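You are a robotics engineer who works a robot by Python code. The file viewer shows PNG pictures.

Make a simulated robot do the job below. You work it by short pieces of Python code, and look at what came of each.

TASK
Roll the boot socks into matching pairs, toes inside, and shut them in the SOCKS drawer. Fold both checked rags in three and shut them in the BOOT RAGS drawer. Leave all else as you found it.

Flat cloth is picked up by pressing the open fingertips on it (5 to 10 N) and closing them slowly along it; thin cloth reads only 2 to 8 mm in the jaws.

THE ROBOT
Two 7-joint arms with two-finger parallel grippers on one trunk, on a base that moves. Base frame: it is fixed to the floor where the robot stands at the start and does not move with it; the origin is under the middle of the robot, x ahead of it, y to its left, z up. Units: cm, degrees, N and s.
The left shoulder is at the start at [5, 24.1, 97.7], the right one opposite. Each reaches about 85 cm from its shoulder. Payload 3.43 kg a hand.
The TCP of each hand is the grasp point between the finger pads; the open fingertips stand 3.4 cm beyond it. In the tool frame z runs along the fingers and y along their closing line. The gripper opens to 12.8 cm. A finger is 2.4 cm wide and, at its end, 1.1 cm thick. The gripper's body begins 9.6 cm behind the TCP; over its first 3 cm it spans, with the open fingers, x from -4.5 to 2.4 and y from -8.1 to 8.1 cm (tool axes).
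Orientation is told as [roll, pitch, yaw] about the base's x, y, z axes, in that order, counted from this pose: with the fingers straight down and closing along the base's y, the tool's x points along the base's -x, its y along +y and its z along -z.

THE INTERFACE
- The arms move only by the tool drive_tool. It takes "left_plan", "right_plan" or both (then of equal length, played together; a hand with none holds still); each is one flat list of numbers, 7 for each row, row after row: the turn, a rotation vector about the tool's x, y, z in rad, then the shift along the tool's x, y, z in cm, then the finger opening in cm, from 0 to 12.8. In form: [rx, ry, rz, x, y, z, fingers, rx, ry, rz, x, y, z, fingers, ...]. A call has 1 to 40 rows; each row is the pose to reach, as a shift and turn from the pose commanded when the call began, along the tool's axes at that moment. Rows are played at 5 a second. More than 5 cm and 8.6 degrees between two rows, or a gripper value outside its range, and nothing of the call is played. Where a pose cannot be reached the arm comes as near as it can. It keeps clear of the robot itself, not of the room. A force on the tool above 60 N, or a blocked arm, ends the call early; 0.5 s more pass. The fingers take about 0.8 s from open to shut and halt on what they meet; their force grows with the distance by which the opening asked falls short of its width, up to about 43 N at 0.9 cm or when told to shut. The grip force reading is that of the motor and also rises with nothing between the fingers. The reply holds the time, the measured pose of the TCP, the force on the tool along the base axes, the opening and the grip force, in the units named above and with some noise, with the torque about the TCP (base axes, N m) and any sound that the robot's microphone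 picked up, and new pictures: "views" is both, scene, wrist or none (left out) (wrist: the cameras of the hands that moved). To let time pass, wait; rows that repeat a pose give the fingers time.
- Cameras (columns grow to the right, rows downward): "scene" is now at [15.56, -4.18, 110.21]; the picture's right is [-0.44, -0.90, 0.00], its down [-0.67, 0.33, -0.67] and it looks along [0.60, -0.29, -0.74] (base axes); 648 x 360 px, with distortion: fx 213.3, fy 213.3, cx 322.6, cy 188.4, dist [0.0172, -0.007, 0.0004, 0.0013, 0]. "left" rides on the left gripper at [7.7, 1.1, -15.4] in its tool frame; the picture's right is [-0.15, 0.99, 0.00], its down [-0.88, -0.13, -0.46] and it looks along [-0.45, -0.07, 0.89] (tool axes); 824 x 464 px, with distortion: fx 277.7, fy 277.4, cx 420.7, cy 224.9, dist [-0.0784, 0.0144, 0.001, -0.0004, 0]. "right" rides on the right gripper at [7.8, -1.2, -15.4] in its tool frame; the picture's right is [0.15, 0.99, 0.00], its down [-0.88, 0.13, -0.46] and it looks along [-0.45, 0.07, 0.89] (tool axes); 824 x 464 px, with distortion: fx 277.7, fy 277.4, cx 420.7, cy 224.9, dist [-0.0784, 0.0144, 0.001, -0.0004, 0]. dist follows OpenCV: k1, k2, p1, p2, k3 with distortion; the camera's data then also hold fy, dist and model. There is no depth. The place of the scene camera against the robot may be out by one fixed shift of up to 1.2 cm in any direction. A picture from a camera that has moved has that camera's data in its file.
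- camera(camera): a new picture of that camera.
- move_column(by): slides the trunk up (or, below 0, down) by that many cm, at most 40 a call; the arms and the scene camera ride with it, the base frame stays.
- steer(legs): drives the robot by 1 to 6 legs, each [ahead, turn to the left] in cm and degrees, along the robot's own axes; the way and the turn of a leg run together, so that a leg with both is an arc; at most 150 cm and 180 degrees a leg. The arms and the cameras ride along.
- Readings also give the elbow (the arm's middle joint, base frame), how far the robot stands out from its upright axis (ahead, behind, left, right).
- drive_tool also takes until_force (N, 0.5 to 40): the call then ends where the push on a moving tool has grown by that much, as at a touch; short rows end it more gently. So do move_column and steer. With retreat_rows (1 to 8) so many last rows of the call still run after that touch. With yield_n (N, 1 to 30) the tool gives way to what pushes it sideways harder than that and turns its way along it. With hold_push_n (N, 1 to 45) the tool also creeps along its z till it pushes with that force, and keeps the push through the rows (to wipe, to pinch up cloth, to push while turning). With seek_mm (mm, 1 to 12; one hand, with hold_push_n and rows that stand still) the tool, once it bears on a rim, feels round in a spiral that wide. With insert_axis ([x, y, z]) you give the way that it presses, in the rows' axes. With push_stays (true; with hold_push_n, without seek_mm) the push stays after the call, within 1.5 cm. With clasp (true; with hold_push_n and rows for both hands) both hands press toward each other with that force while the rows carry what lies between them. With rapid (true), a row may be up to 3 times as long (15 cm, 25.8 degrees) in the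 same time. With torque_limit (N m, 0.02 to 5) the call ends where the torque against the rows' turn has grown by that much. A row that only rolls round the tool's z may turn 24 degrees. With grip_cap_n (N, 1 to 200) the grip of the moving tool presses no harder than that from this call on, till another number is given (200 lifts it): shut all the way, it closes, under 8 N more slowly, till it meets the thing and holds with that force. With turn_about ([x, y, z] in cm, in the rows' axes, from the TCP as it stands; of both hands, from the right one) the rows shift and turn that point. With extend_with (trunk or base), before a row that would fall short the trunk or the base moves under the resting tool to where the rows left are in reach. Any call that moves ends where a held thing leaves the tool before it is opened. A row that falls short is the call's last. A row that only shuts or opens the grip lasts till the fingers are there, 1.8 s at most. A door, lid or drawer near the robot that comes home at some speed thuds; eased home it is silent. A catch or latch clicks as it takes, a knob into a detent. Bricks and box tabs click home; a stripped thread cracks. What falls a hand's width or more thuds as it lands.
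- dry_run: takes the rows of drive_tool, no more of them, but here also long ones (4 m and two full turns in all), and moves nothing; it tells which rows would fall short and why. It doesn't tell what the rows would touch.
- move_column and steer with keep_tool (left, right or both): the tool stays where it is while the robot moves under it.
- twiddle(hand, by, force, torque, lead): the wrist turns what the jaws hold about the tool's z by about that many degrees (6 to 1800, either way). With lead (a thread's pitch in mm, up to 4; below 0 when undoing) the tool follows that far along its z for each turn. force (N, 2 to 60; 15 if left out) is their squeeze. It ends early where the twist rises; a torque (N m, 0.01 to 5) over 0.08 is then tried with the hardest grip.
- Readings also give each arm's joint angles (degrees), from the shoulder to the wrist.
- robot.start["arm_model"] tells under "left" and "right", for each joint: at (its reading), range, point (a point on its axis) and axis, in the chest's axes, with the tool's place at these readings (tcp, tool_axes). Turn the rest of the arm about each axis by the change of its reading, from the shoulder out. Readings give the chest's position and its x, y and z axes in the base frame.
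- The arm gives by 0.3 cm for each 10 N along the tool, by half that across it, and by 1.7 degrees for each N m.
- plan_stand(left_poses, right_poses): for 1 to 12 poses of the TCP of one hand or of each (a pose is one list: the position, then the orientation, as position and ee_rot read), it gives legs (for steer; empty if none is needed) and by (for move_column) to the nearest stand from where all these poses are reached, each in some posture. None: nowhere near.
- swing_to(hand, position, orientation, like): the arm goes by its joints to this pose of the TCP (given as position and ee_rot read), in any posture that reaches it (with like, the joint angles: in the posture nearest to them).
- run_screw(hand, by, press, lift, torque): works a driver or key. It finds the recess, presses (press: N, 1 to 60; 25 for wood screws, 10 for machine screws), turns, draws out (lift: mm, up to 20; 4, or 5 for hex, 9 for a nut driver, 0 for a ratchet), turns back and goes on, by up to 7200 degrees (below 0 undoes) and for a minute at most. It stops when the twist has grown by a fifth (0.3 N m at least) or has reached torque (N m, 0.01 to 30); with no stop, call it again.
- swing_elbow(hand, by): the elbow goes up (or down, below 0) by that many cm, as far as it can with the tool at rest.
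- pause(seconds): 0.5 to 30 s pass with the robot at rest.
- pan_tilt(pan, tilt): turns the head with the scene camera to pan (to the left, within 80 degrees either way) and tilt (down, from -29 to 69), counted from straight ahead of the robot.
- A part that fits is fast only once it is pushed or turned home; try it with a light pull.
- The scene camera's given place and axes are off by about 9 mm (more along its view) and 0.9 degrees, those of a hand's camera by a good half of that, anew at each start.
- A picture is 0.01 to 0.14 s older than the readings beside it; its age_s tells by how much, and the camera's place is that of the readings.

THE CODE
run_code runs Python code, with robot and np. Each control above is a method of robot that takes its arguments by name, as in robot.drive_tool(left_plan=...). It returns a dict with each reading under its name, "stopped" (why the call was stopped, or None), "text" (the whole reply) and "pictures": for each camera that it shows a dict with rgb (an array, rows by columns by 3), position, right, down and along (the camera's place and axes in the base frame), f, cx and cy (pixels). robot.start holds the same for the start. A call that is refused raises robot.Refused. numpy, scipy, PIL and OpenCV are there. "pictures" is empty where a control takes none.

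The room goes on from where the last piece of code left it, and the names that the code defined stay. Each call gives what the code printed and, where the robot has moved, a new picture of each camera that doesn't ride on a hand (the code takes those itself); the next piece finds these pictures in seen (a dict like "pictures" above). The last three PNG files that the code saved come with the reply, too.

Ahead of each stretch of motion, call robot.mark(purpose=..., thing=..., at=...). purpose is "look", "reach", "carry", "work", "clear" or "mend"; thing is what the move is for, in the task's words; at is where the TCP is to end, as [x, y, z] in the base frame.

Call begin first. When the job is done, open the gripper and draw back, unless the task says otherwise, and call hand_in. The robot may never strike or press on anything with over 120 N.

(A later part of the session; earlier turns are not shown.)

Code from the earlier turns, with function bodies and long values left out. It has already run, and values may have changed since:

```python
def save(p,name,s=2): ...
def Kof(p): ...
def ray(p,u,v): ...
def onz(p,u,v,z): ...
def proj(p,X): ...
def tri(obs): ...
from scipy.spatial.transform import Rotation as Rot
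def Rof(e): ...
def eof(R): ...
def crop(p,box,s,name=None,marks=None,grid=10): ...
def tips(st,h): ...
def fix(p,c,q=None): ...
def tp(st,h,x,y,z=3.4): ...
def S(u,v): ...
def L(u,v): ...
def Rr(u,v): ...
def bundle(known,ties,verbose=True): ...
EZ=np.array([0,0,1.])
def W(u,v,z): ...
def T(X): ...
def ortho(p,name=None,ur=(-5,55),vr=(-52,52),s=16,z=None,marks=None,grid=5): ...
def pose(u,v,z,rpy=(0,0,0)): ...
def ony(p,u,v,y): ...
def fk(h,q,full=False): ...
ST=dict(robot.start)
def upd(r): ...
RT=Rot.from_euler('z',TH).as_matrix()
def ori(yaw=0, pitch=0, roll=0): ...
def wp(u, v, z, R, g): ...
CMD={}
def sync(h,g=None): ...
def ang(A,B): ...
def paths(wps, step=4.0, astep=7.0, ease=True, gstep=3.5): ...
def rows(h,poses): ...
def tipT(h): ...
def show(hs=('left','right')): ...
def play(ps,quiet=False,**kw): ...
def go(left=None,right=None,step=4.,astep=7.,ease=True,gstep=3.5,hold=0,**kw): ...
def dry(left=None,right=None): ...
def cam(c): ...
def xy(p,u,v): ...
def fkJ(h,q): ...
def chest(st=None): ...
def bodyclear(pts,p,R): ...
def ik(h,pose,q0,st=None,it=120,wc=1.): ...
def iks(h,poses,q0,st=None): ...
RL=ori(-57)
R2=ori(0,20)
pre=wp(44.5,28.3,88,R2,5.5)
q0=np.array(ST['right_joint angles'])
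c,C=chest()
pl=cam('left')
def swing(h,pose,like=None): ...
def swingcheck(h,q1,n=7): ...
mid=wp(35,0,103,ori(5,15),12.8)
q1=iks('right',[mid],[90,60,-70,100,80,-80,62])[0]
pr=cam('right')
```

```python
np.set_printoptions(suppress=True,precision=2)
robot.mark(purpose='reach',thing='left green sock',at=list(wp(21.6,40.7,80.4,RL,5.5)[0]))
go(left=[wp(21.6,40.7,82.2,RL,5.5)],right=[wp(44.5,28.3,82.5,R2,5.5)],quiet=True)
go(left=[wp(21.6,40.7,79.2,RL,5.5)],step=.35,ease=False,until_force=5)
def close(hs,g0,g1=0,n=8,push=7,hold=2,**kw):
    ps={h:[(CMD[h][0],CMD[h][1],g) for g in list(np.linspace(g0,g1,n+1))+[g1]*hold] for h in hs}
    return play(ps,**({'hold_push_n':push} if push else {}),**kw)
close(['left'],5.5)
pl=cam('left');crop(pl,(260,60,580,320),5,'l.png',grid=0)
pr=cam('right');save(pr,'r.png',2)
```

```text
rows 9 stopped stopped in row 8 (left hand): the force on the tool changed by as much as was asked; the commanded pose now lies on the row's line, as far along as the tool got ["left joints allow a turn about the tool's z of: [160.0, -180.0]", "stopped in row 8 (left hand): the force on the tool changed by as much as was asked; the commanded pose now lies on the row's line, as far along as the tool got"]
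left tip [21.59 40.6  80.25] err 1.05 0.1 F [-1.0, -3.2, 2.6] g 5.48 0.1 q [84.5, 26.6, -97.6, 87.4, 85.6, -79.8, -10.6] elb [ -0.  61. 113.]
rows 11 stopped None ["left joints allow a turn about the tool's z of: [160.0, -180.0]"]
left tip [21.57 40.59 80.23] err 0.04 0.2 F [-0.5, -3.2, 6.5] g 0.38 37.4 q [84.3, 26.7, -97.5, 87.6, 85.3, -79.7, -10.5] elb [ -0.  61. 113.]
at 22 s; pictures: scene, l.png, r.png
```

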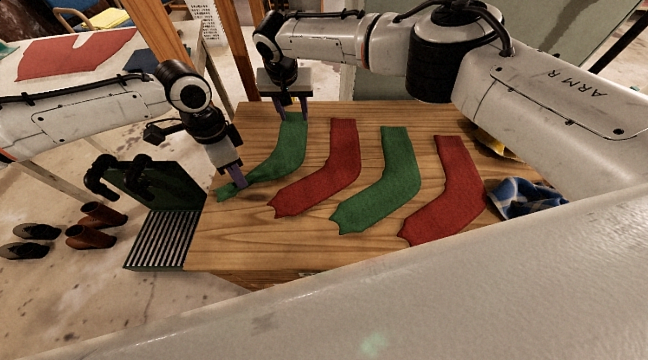

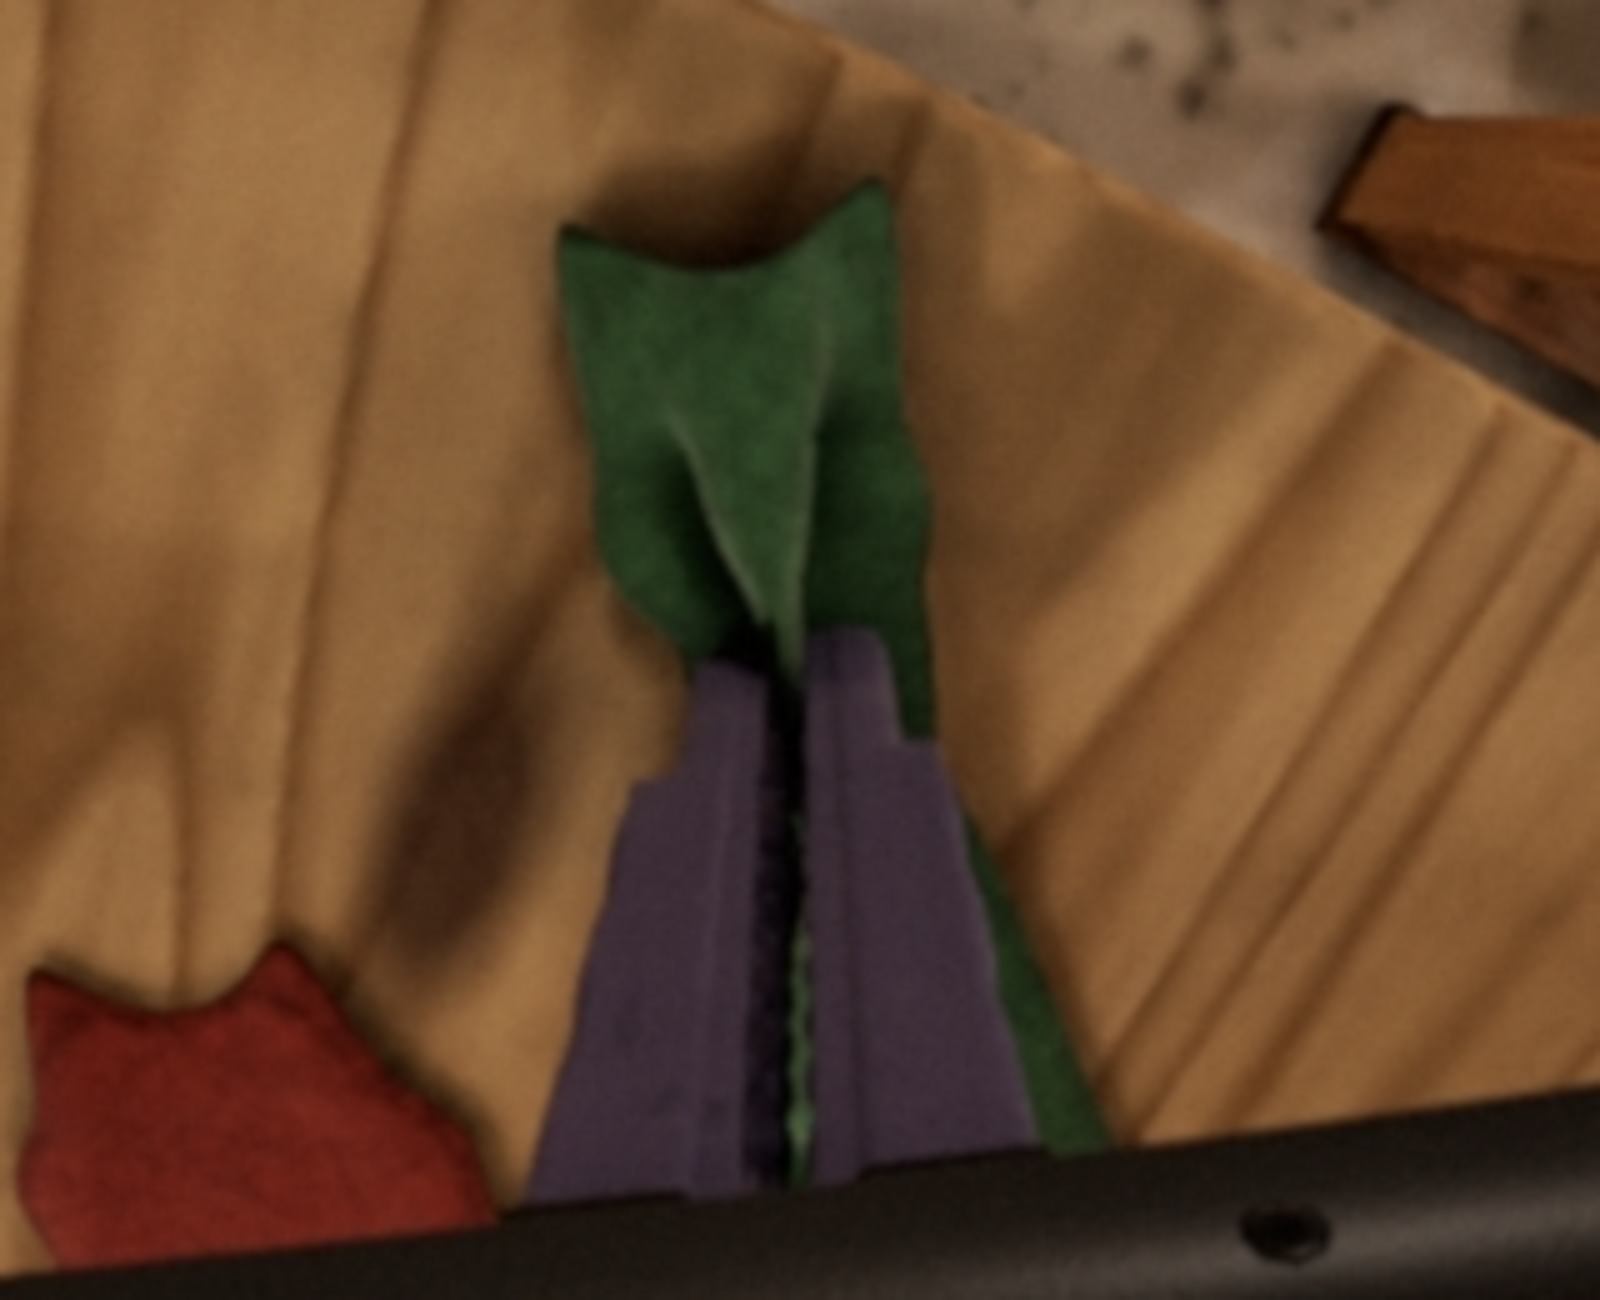

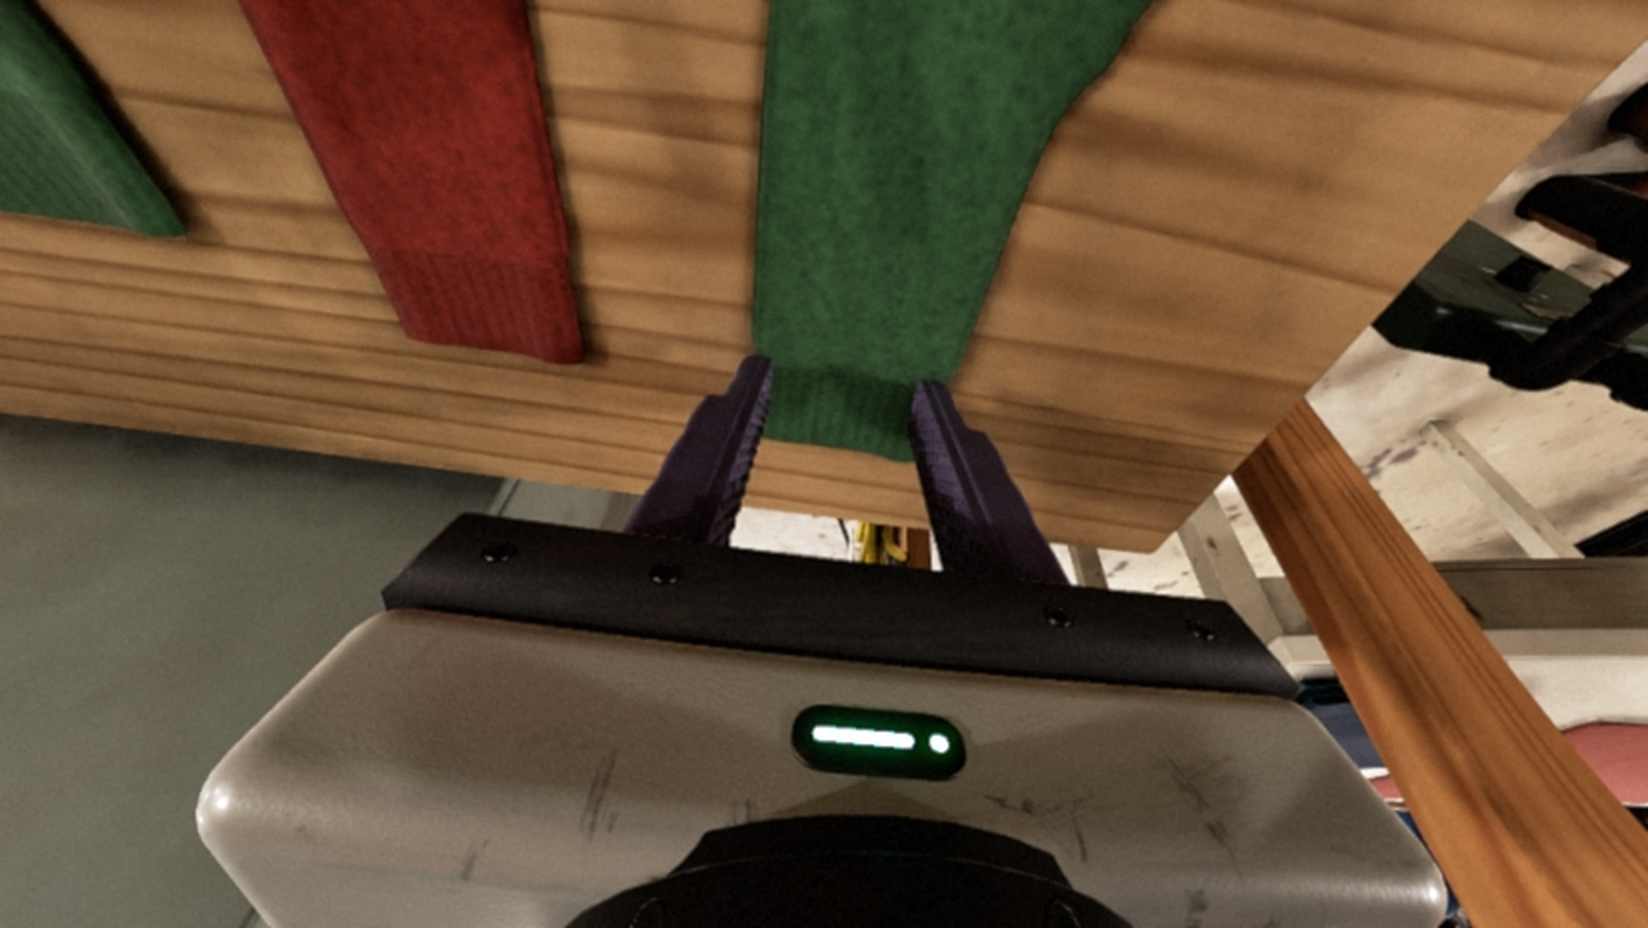

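```python
go(right=[wp(44.5,28.3,80.75,R2,5.5)],step=1,quiet=True)
close(['right'],5.5)
if ST['right_grip_width']>0.15:
    robot.mark(purpose='carry',thing='green sock onto its mate',at=list(wp(13.8,10.3,82,RL,0)[0]))
    go(left=[wp(21.3,40.7,88,RL,0),wp(20,36,96,RL,0)],right=[wp(44.5,28.3,88.4,R2,0),wp(43.2,23.6,96.4,R2,0)],step=2.5)
    ps=cam('scene');crop(ps,(150,60,480,260),5,'s.png',grid=0)
    save(cam('left'),'l.png',1);save(cam('right'),'r.png',1)
```

```text
rows 11 stopped None ["right joints allow a turn about the tool's z of: [110.0, -230.0]"]
right tip [44.79 28.41 80.56] err 0.36 0.3 F [0.3, -0.4, 7.8] g 0.46 39.3 q [83.7, -0.8, -101.6, 39.0, 77.5, -67.0, 60.4] elb [ 17.   5. 112.]
rows 9 stopped None ["left joints allow a turn about the tool's z of: [160.0, -180.0]", "right joints allow a turn about the tool's z of: [110.0, -230.0]"]
left tip [20.   36.03 95.78] err 0.22 0.6 F [-0.6, -1.3, 2.0] g 0.38 37.7 q [98.3, 23.0, -88.3, 91.4, 98.2, -94.8, -3.8] elb [  1.  59. 120.]
right tip [43.21 23.59 96.04] err 0.36 0.6 F [0.1, -0.3, -1.0] g 0.46 39.0 q [99.5, 13.1, -96.0, 61.3, 82.1, -82.6, 64.4] elb [ 19.  -2. 121.]
at 30 s; pictures: scene, s.png, l.png, r.png
```

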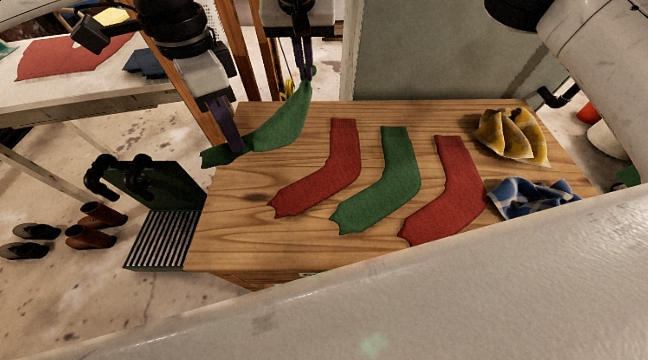

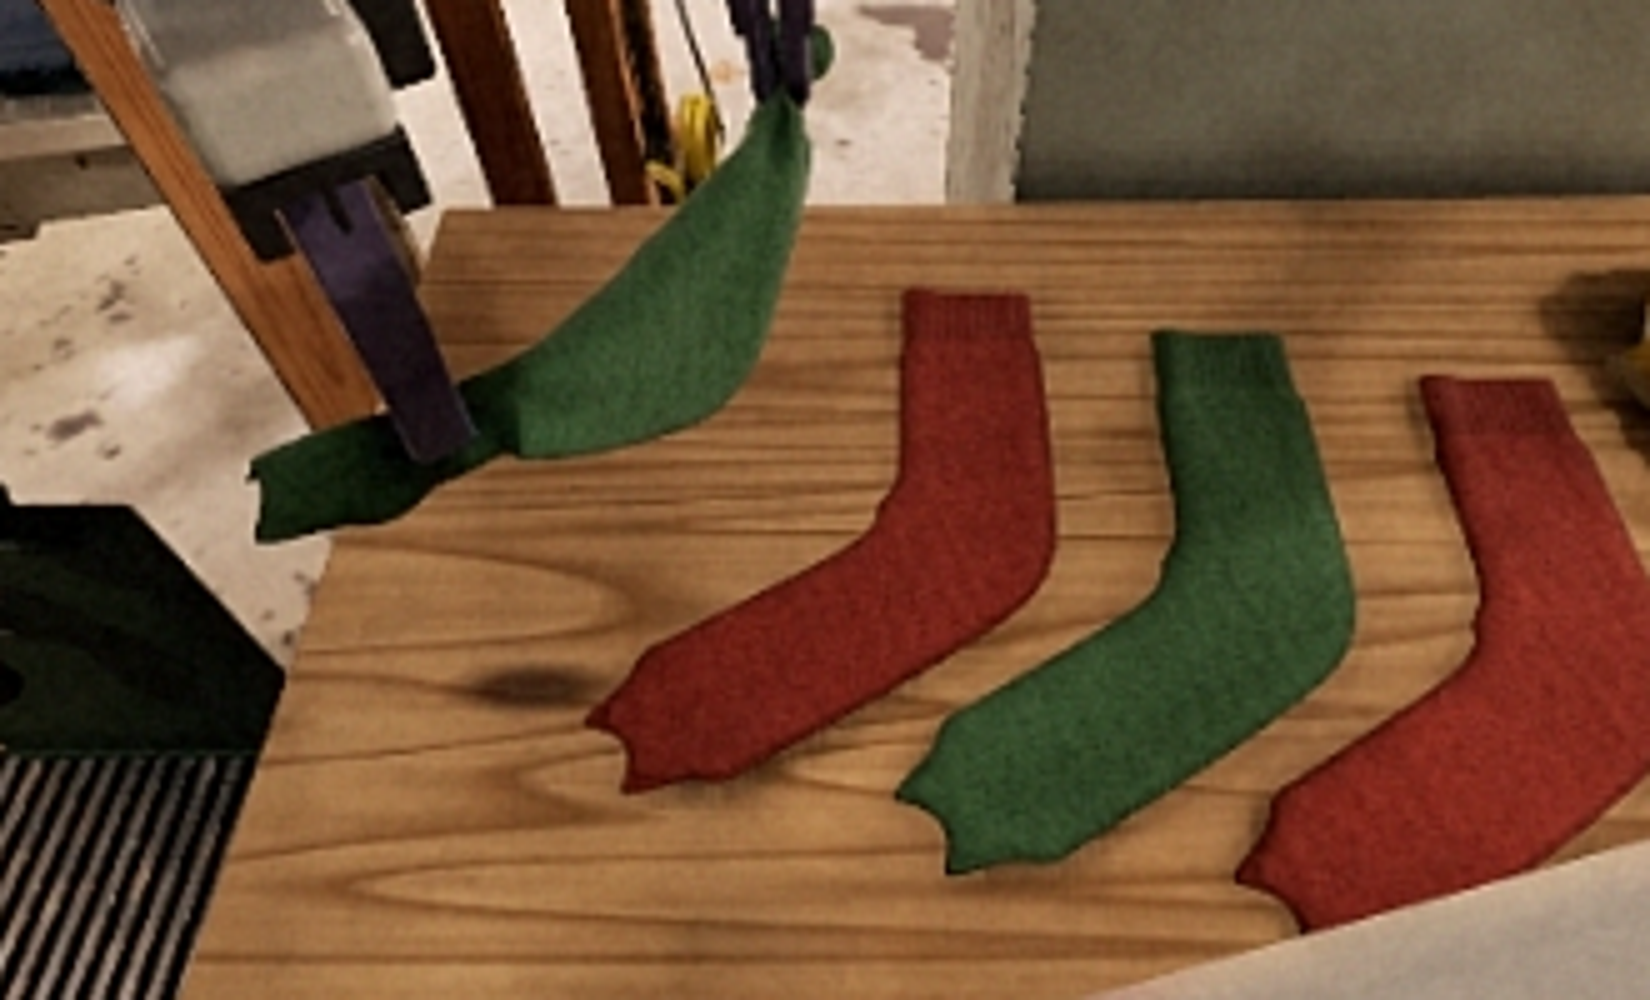

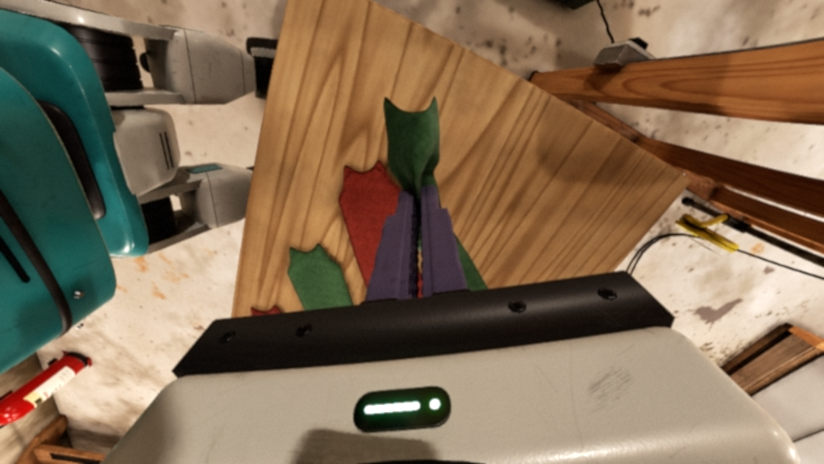

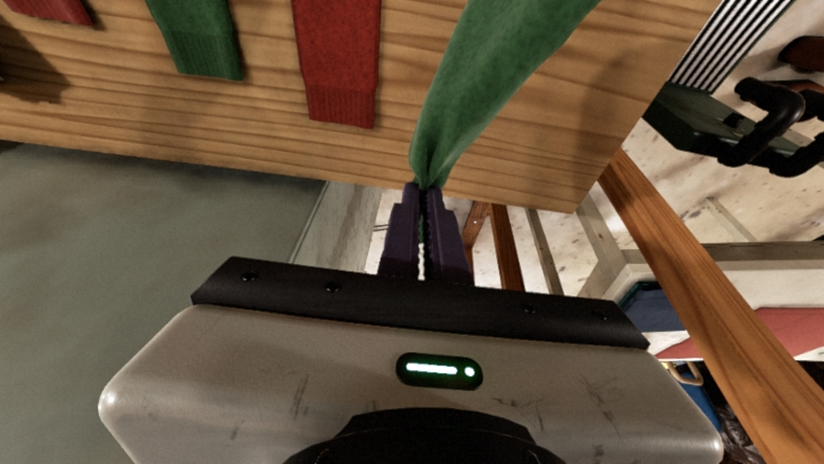

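```python
go(left=[wp(15.5,16,94,RL,0),wp(13.8,10.0,87,RL,0),wp(13.8,10.3,81.3,RL,0)],right=[wp(38.7,3.6,94.4,R2,0),wp(37,-2.4,87.4,R2,0),wp(37,-2.1,81.7,R2,0)],step=3)
ps=cam('scene');ortho(ps,'s.png',ur=(0,50),vr=(-25,30),s=22,z=81)
ortho(cam('left'),'l.png',ur=(0,30),vr=(-5,25),s=22,z=81);ortho(cam('right'),'r.png',ur=(15,50),vr=(-15,15),s=22,z=81)
```

```text
rows 14 stopped None ["left joints allow a turn about the tool's z of: [190.0, -150.0]", "right joints allow a turn about the tool's z of: [110.0, -240.0]"]
left tip [13.59 10.37 81.  ] err 0.36 0.6 F [1.0, -2.2, 2.6] g 0.38 37.8 q [86.1, -15.9, -101.2, 78.3, 88.8, -79.2, 22.0] elb [  6.  39. 114.]
right tip [36.83 -2.18 81.44] err 0.3 0.5 F [0.3, -2.3, 0.9] g 0.46 38.9 q [88.9, 60.6, -105.4, 104.2, 66.4, -65.6, 66.4] elb [ 11. -26. 115.]
at 33 s; pictures: scene, s.png, l.png, r.png
```

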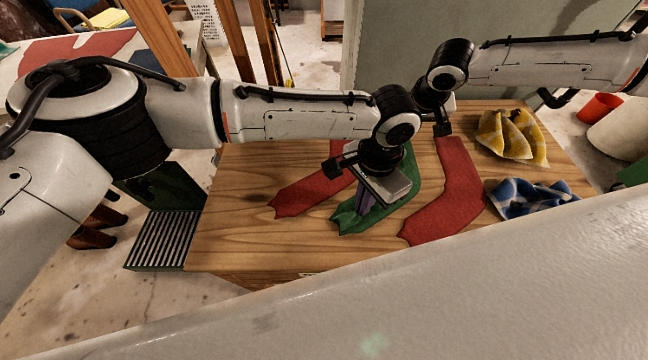

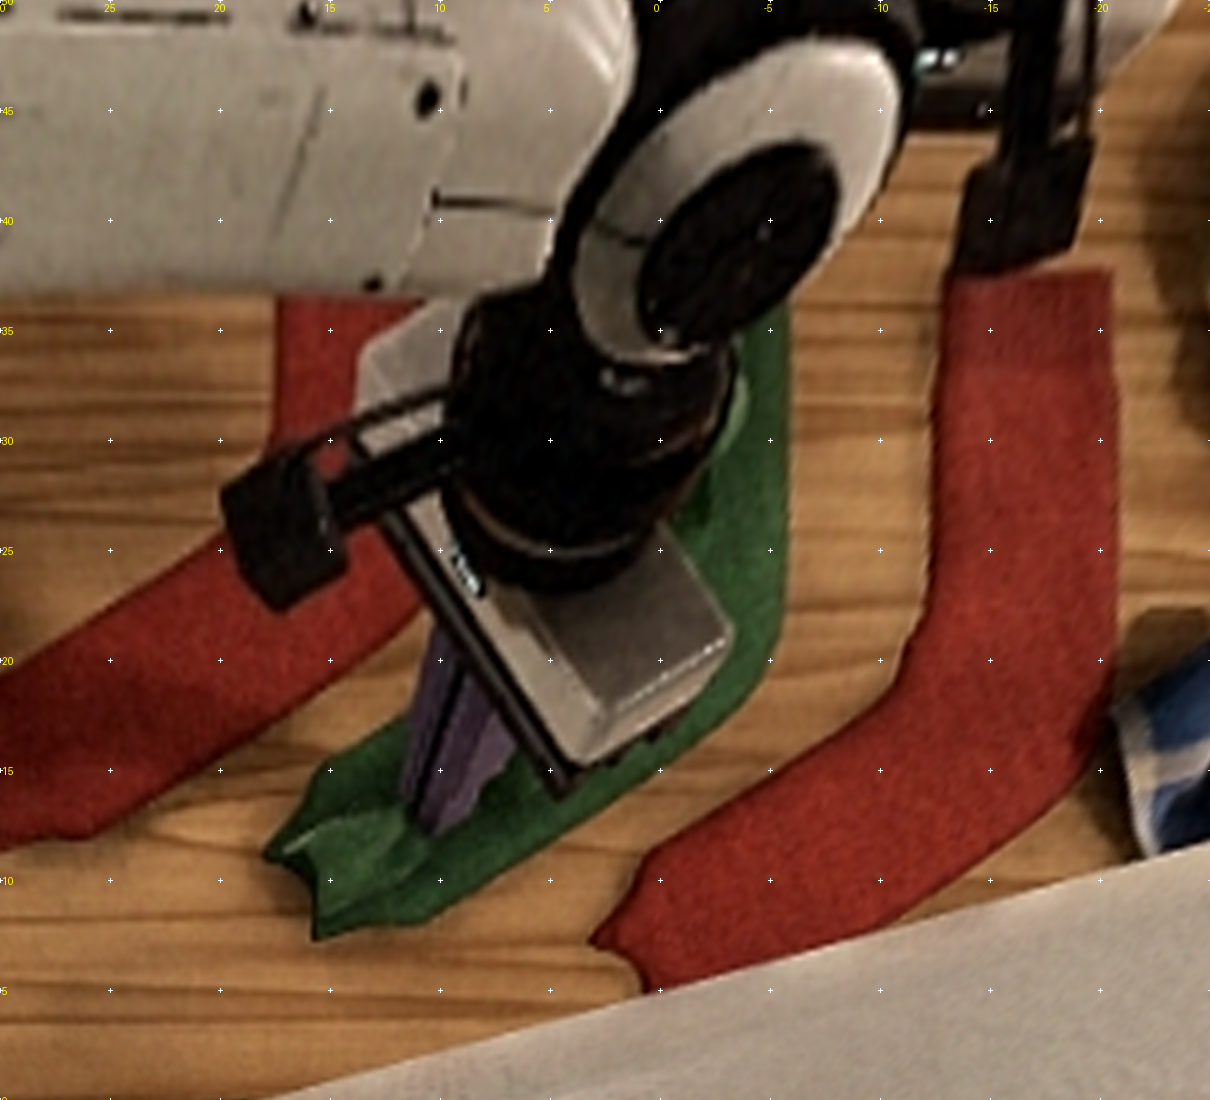

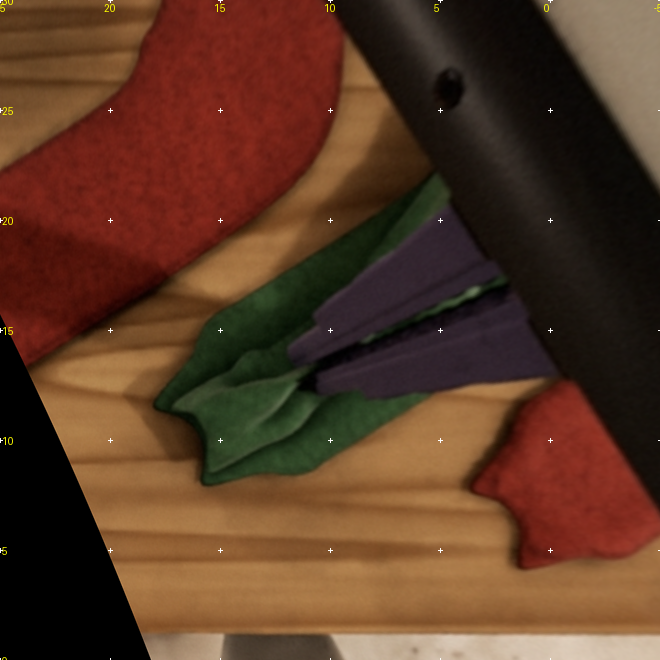

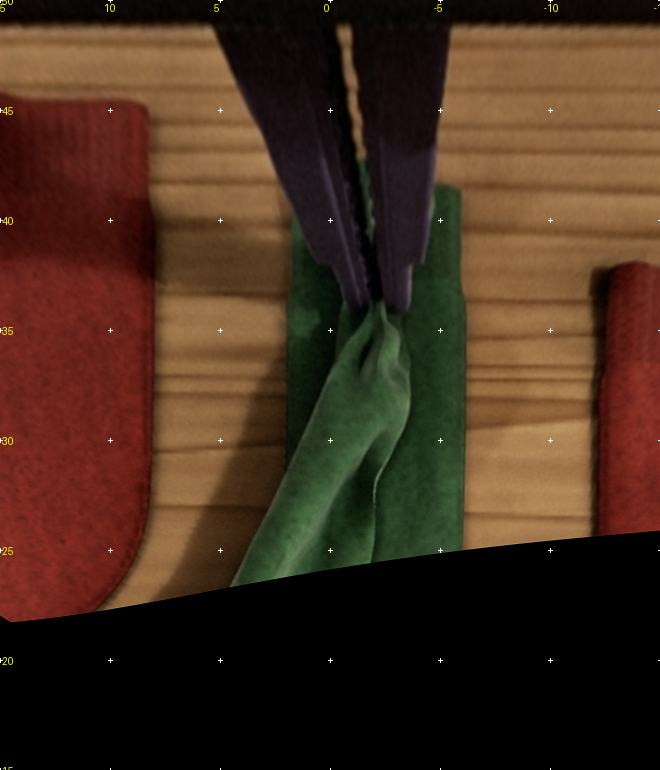

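```python
g=np.array([20,36,95.8]);cdir=np.array([.88,-.476,0]);n=np.array([-.476,-.88,0])
for phi in(0,20,40,60,80):
    f=np.radians(phi);Xh=g+12.1*cdir+10*(np.cos(f)*n-np.sin(f)*EZ)
    print(phi,Xh,(proj(ps,W(*Xh))[0]-(150,60))*5)
save(cam('right'),'r.png',2);crop(ps,(300,120,480,260),8,'s.png',grid=0)
```

```text
0 [25.89 21.44 95.8 ] [813.05 325.11]
20 [26.18 21.97 92.38] [804.95 380.52]
40 [27.   23.5  89.37] [776.77 414.78]
60 [28.27 25.84 87.14] [734.53 427.97]
80 [29.82 28.71 85.95] [683.59 421.86]
at 33 s; pictures: r.png, s.png
```

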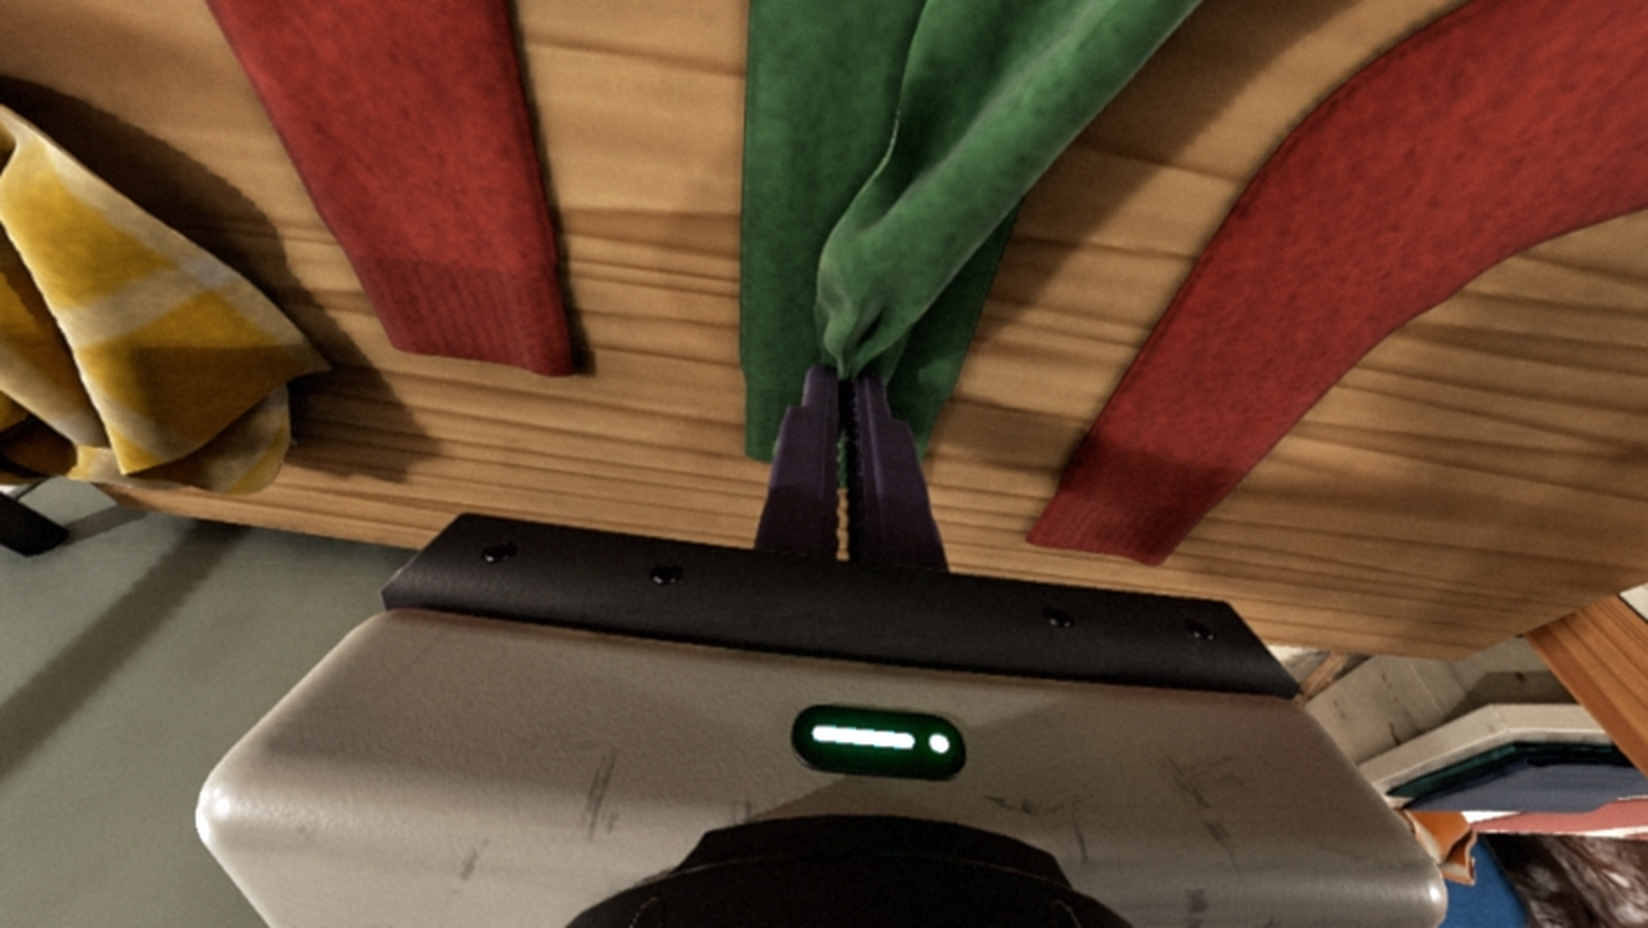

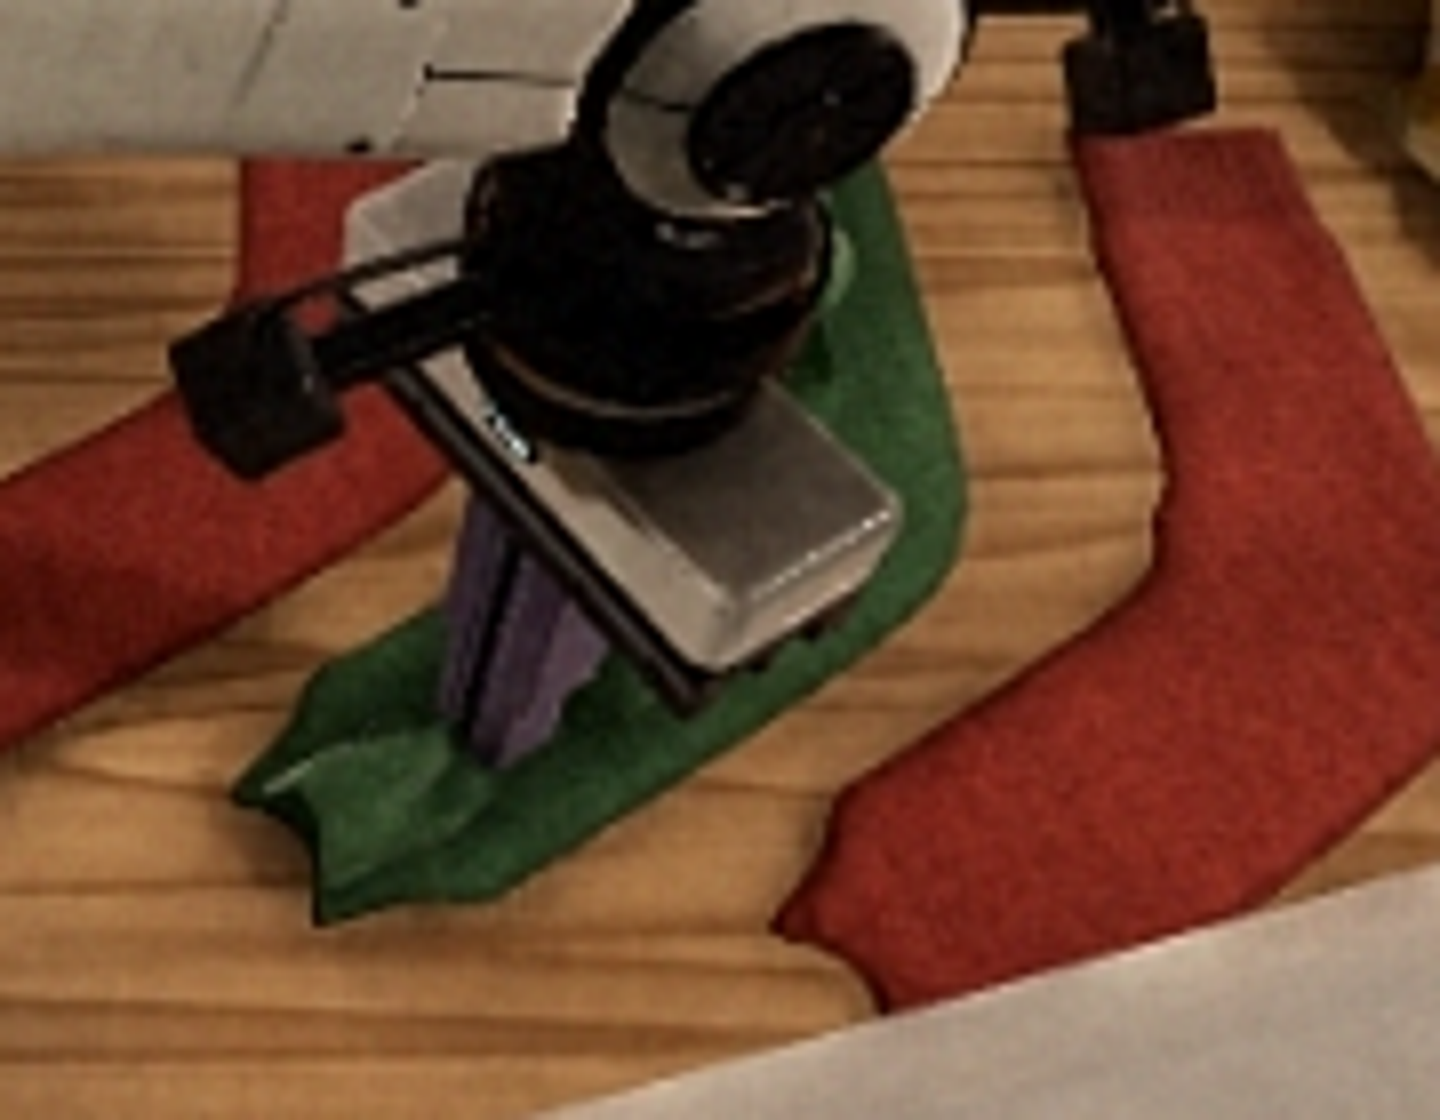

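```python
def arc(base,R,pts): return [wp(*(np.array(base)+a*n+b*EZ),R,0) for a,b in pts]
pts=[(0.5,6),(3.0,10.5),(5.2,9.2),(3.0,6.8),(1.0,3.8),(-0.3,0)]
Lw=arc((13.9,10.3,81.3),RL,pts);Rw=arc((37.1,-2.1,81.7),R2,pts)
r=robot.dry_run(left_plan=rows('left',Lw),right_plan=rows('right',Rw));print(r['text'])
robot.mark(purpose='mend',thing='green sock heel onto its mate',at=list(Lw[-1][0]))
if 'fall short' not in r['text']:
    go(left=Lw,right=Rw,step=2)
    ortho(cam('scene'),'s.png',ur=(0,50),vr=(-25,30),s=18,z=81)
    save(cam('right'),'r.png',1)
```

```text
left hand would fall short: row 2, 3, 4 (row 2: the arm would meet the robot's body; short by 2.1 cm and 0.0 degrees; another posture of the arm reaches the last pose; with extend_with the robot looks for a place from which the rows are in reach)
at 33 s; pictures: scene
```

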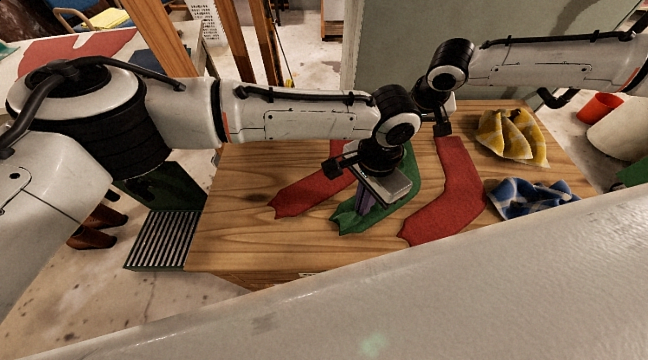

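```python
def lean(R,d,th):
    ax=np.cross([0,0,-1.],RT@np.array(d,float));ax/=np.linalg.norm(ax)
    return Rot.from_rotvec(ax*np.radians(th)).as_matrix()@R
def arc(base,R,pts): return [wp(*(np.array(base)+a*n+b*EZ),lean(R,n,t),0) for a,b,t in pts]
pts=[(0.5,6,10),(2.8,10,22),(4.2,8.6,25),(2.4,6.0,20),(0.8,3.4,14),(-0.3,0,6)]
Lw=arc((13.9,10.3,81.3),RL,pts);Rw=arc((37.1,-2.1,81.7),R2,pts)
r=robot.dry_run(left_plan=rows('left',Lw),right_plan=rows('right',Rw));print(r['text'])
robot.mark(purpose='mend',thing='green sock heel onto its mate',at=list(Lw[-1][0]))
if 'fall short' not in r['text']:
    go(left=Lw,right=Rw,step=2,astep=5)
    ortho(cam('scene'),'s.png',ur=(0,50),vr=(-25,30),s=18,z=81)
    save(cam('right'),'r.png',1)
```

```text
every row is in reach
rows 13 stopped None ["left joints allow a turn about the tool's z of: [190.0, -150.0]", "right joints allow a turn about the tool's z of: [110.0, -240.0]"]
left tip [13.87 10.59 81.11] err 0.25 0.5 F [1.0, -1.1, 0.5] g 0.38 37.3 q [84.8, -11.5, -99.1, 79.6, 90.7, -76.8, 18.3] elb [  6.  41. 113.]
right tip [37.05 -1.85 81.47] err 0.29 0.7 F [0.8, -1.6, 0.3] g 0.46 38.9 q [91.1, 54.8, -107.0, 100.1, 69.2, -71.6, 65.8] elb [ 13. -23. 116.]
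at 37 s; pictures: scene, s.png, r.png
```

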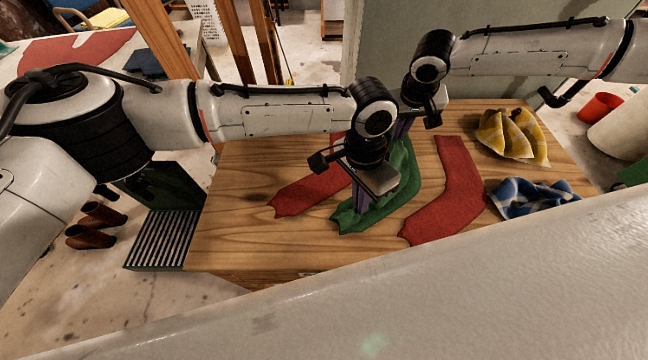

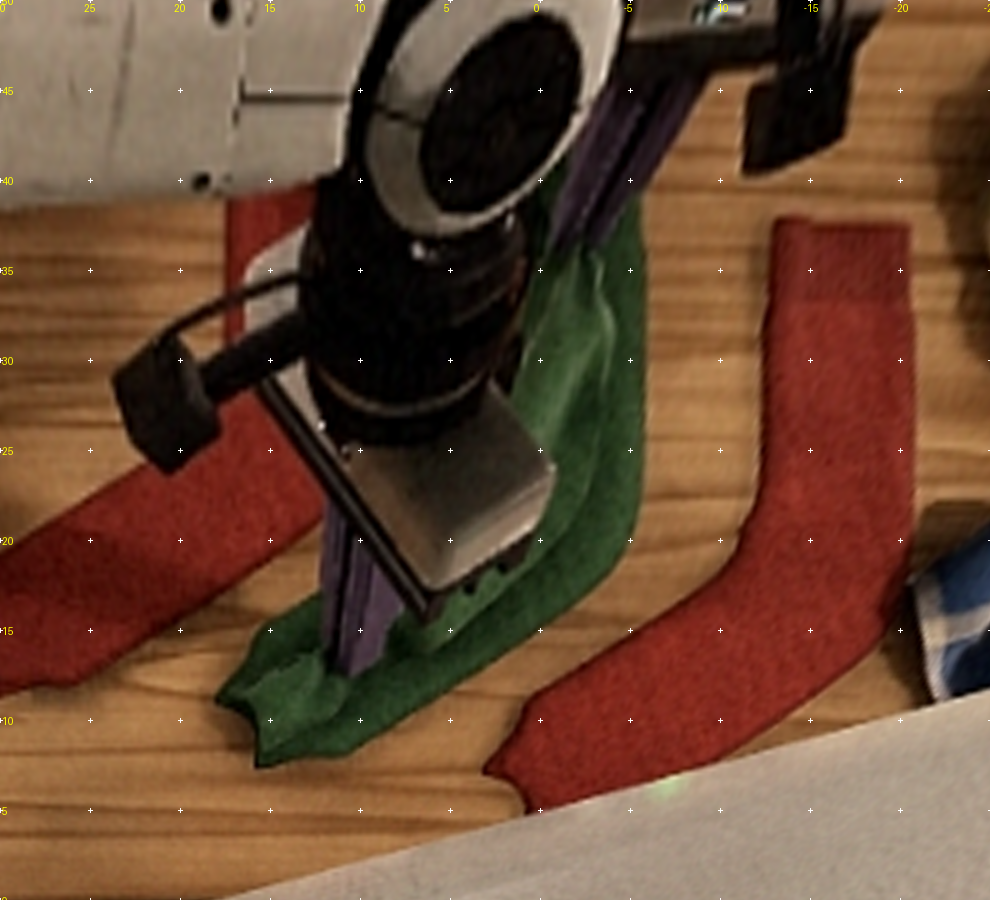

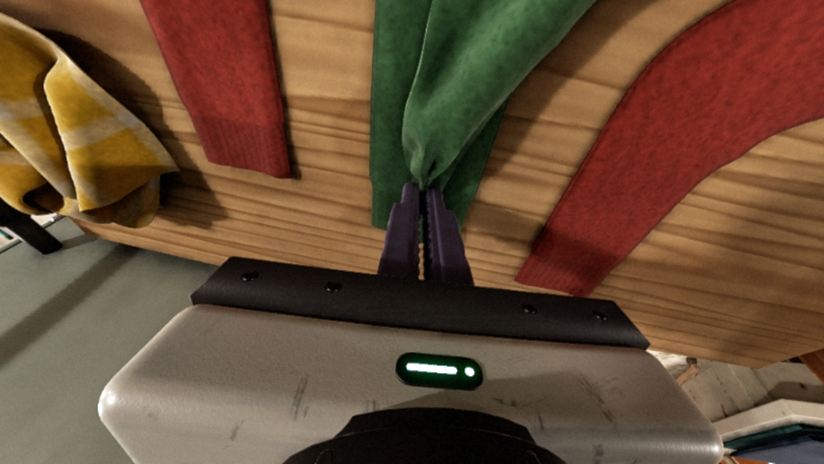

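```python
robot.mark(purpose='clear',thing='green socks',at=list(wp(17,22,95,RL,5.5)[0]))
Ra=lean(RL,n,2);Rb=lean(R2,n,2)
go(left=[wp(13.7,10.1,80.8,Ra,0),wp(13.7,10.1,80.8,Ra,6)],right=[wp(36.9,-2.3,81.2,Rb,0),wp(36.9,-2.3,81.2,Rb,6)],step=.5,gstep=1,hold=1)
go(left=[wp(13.9,10.5,85,RL,6),wp(17.6,25.5,93,RL,5.5)],right=[wp(37,-2,85.4,R2,6),wp(38.5,2,95,R2,5.5)])
ps=cam('scene');ortho(ps,'s.png',ur=(0,50),vr=(-25,30),s=18,z=81)
save(cam('right'),'r.png',2)
```

```text
rows 11 stopped None ["left joints allow a turn about the tool's z of: [190.0, -150.0]", "right joints allow a turn about the tool's z of: [110.0, -240.0]"]
left tip [13.47 10.12 80.56] err 0.33 0.2 F [0.1, -1.6, 1.7] g 5.97 0.1 q [85.4, -15.1, -100.8, 78.6, 88.9, -78.3, 21.7] elb [  6.  39. 113.]
right tip [36.71 -2.35 81.  ] err 0.26 0.8 F [0.8, -1.3, 1.4] g 6.05 0.2 q [89.9, 59.1, -106.6, 103.2, 67.2, -67.2, 66.4] elb [ 12. -25. 115.]
rows 7 stopped None ["left joints allow a turn about the tool's z of: [180.0, -160.0]", "right joints allow a turn about the tool's z of: [110.0, -230.0]"]
left tip [17.47 25.57 92.73] err 0.3 0.2 F [0.4, -3.6, 1.2] g 5.67 0.0 q [96.8, 9.6, -90.8, 92.5, 97.0, -90.1, 10.5] elb [  4.  52. 120.]
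right tip [38.37  2.01 94.77] err 0.25 0.7 F [-0.2, -1.1, 0.5] g 5.45 0.0 q [103.1, 54.1, -99.3, 101.0, 80.0, -81.0, 63.4] elb [ 13. -23. 120.]
at 42 s; pictures: scene, s.png, r.png
```

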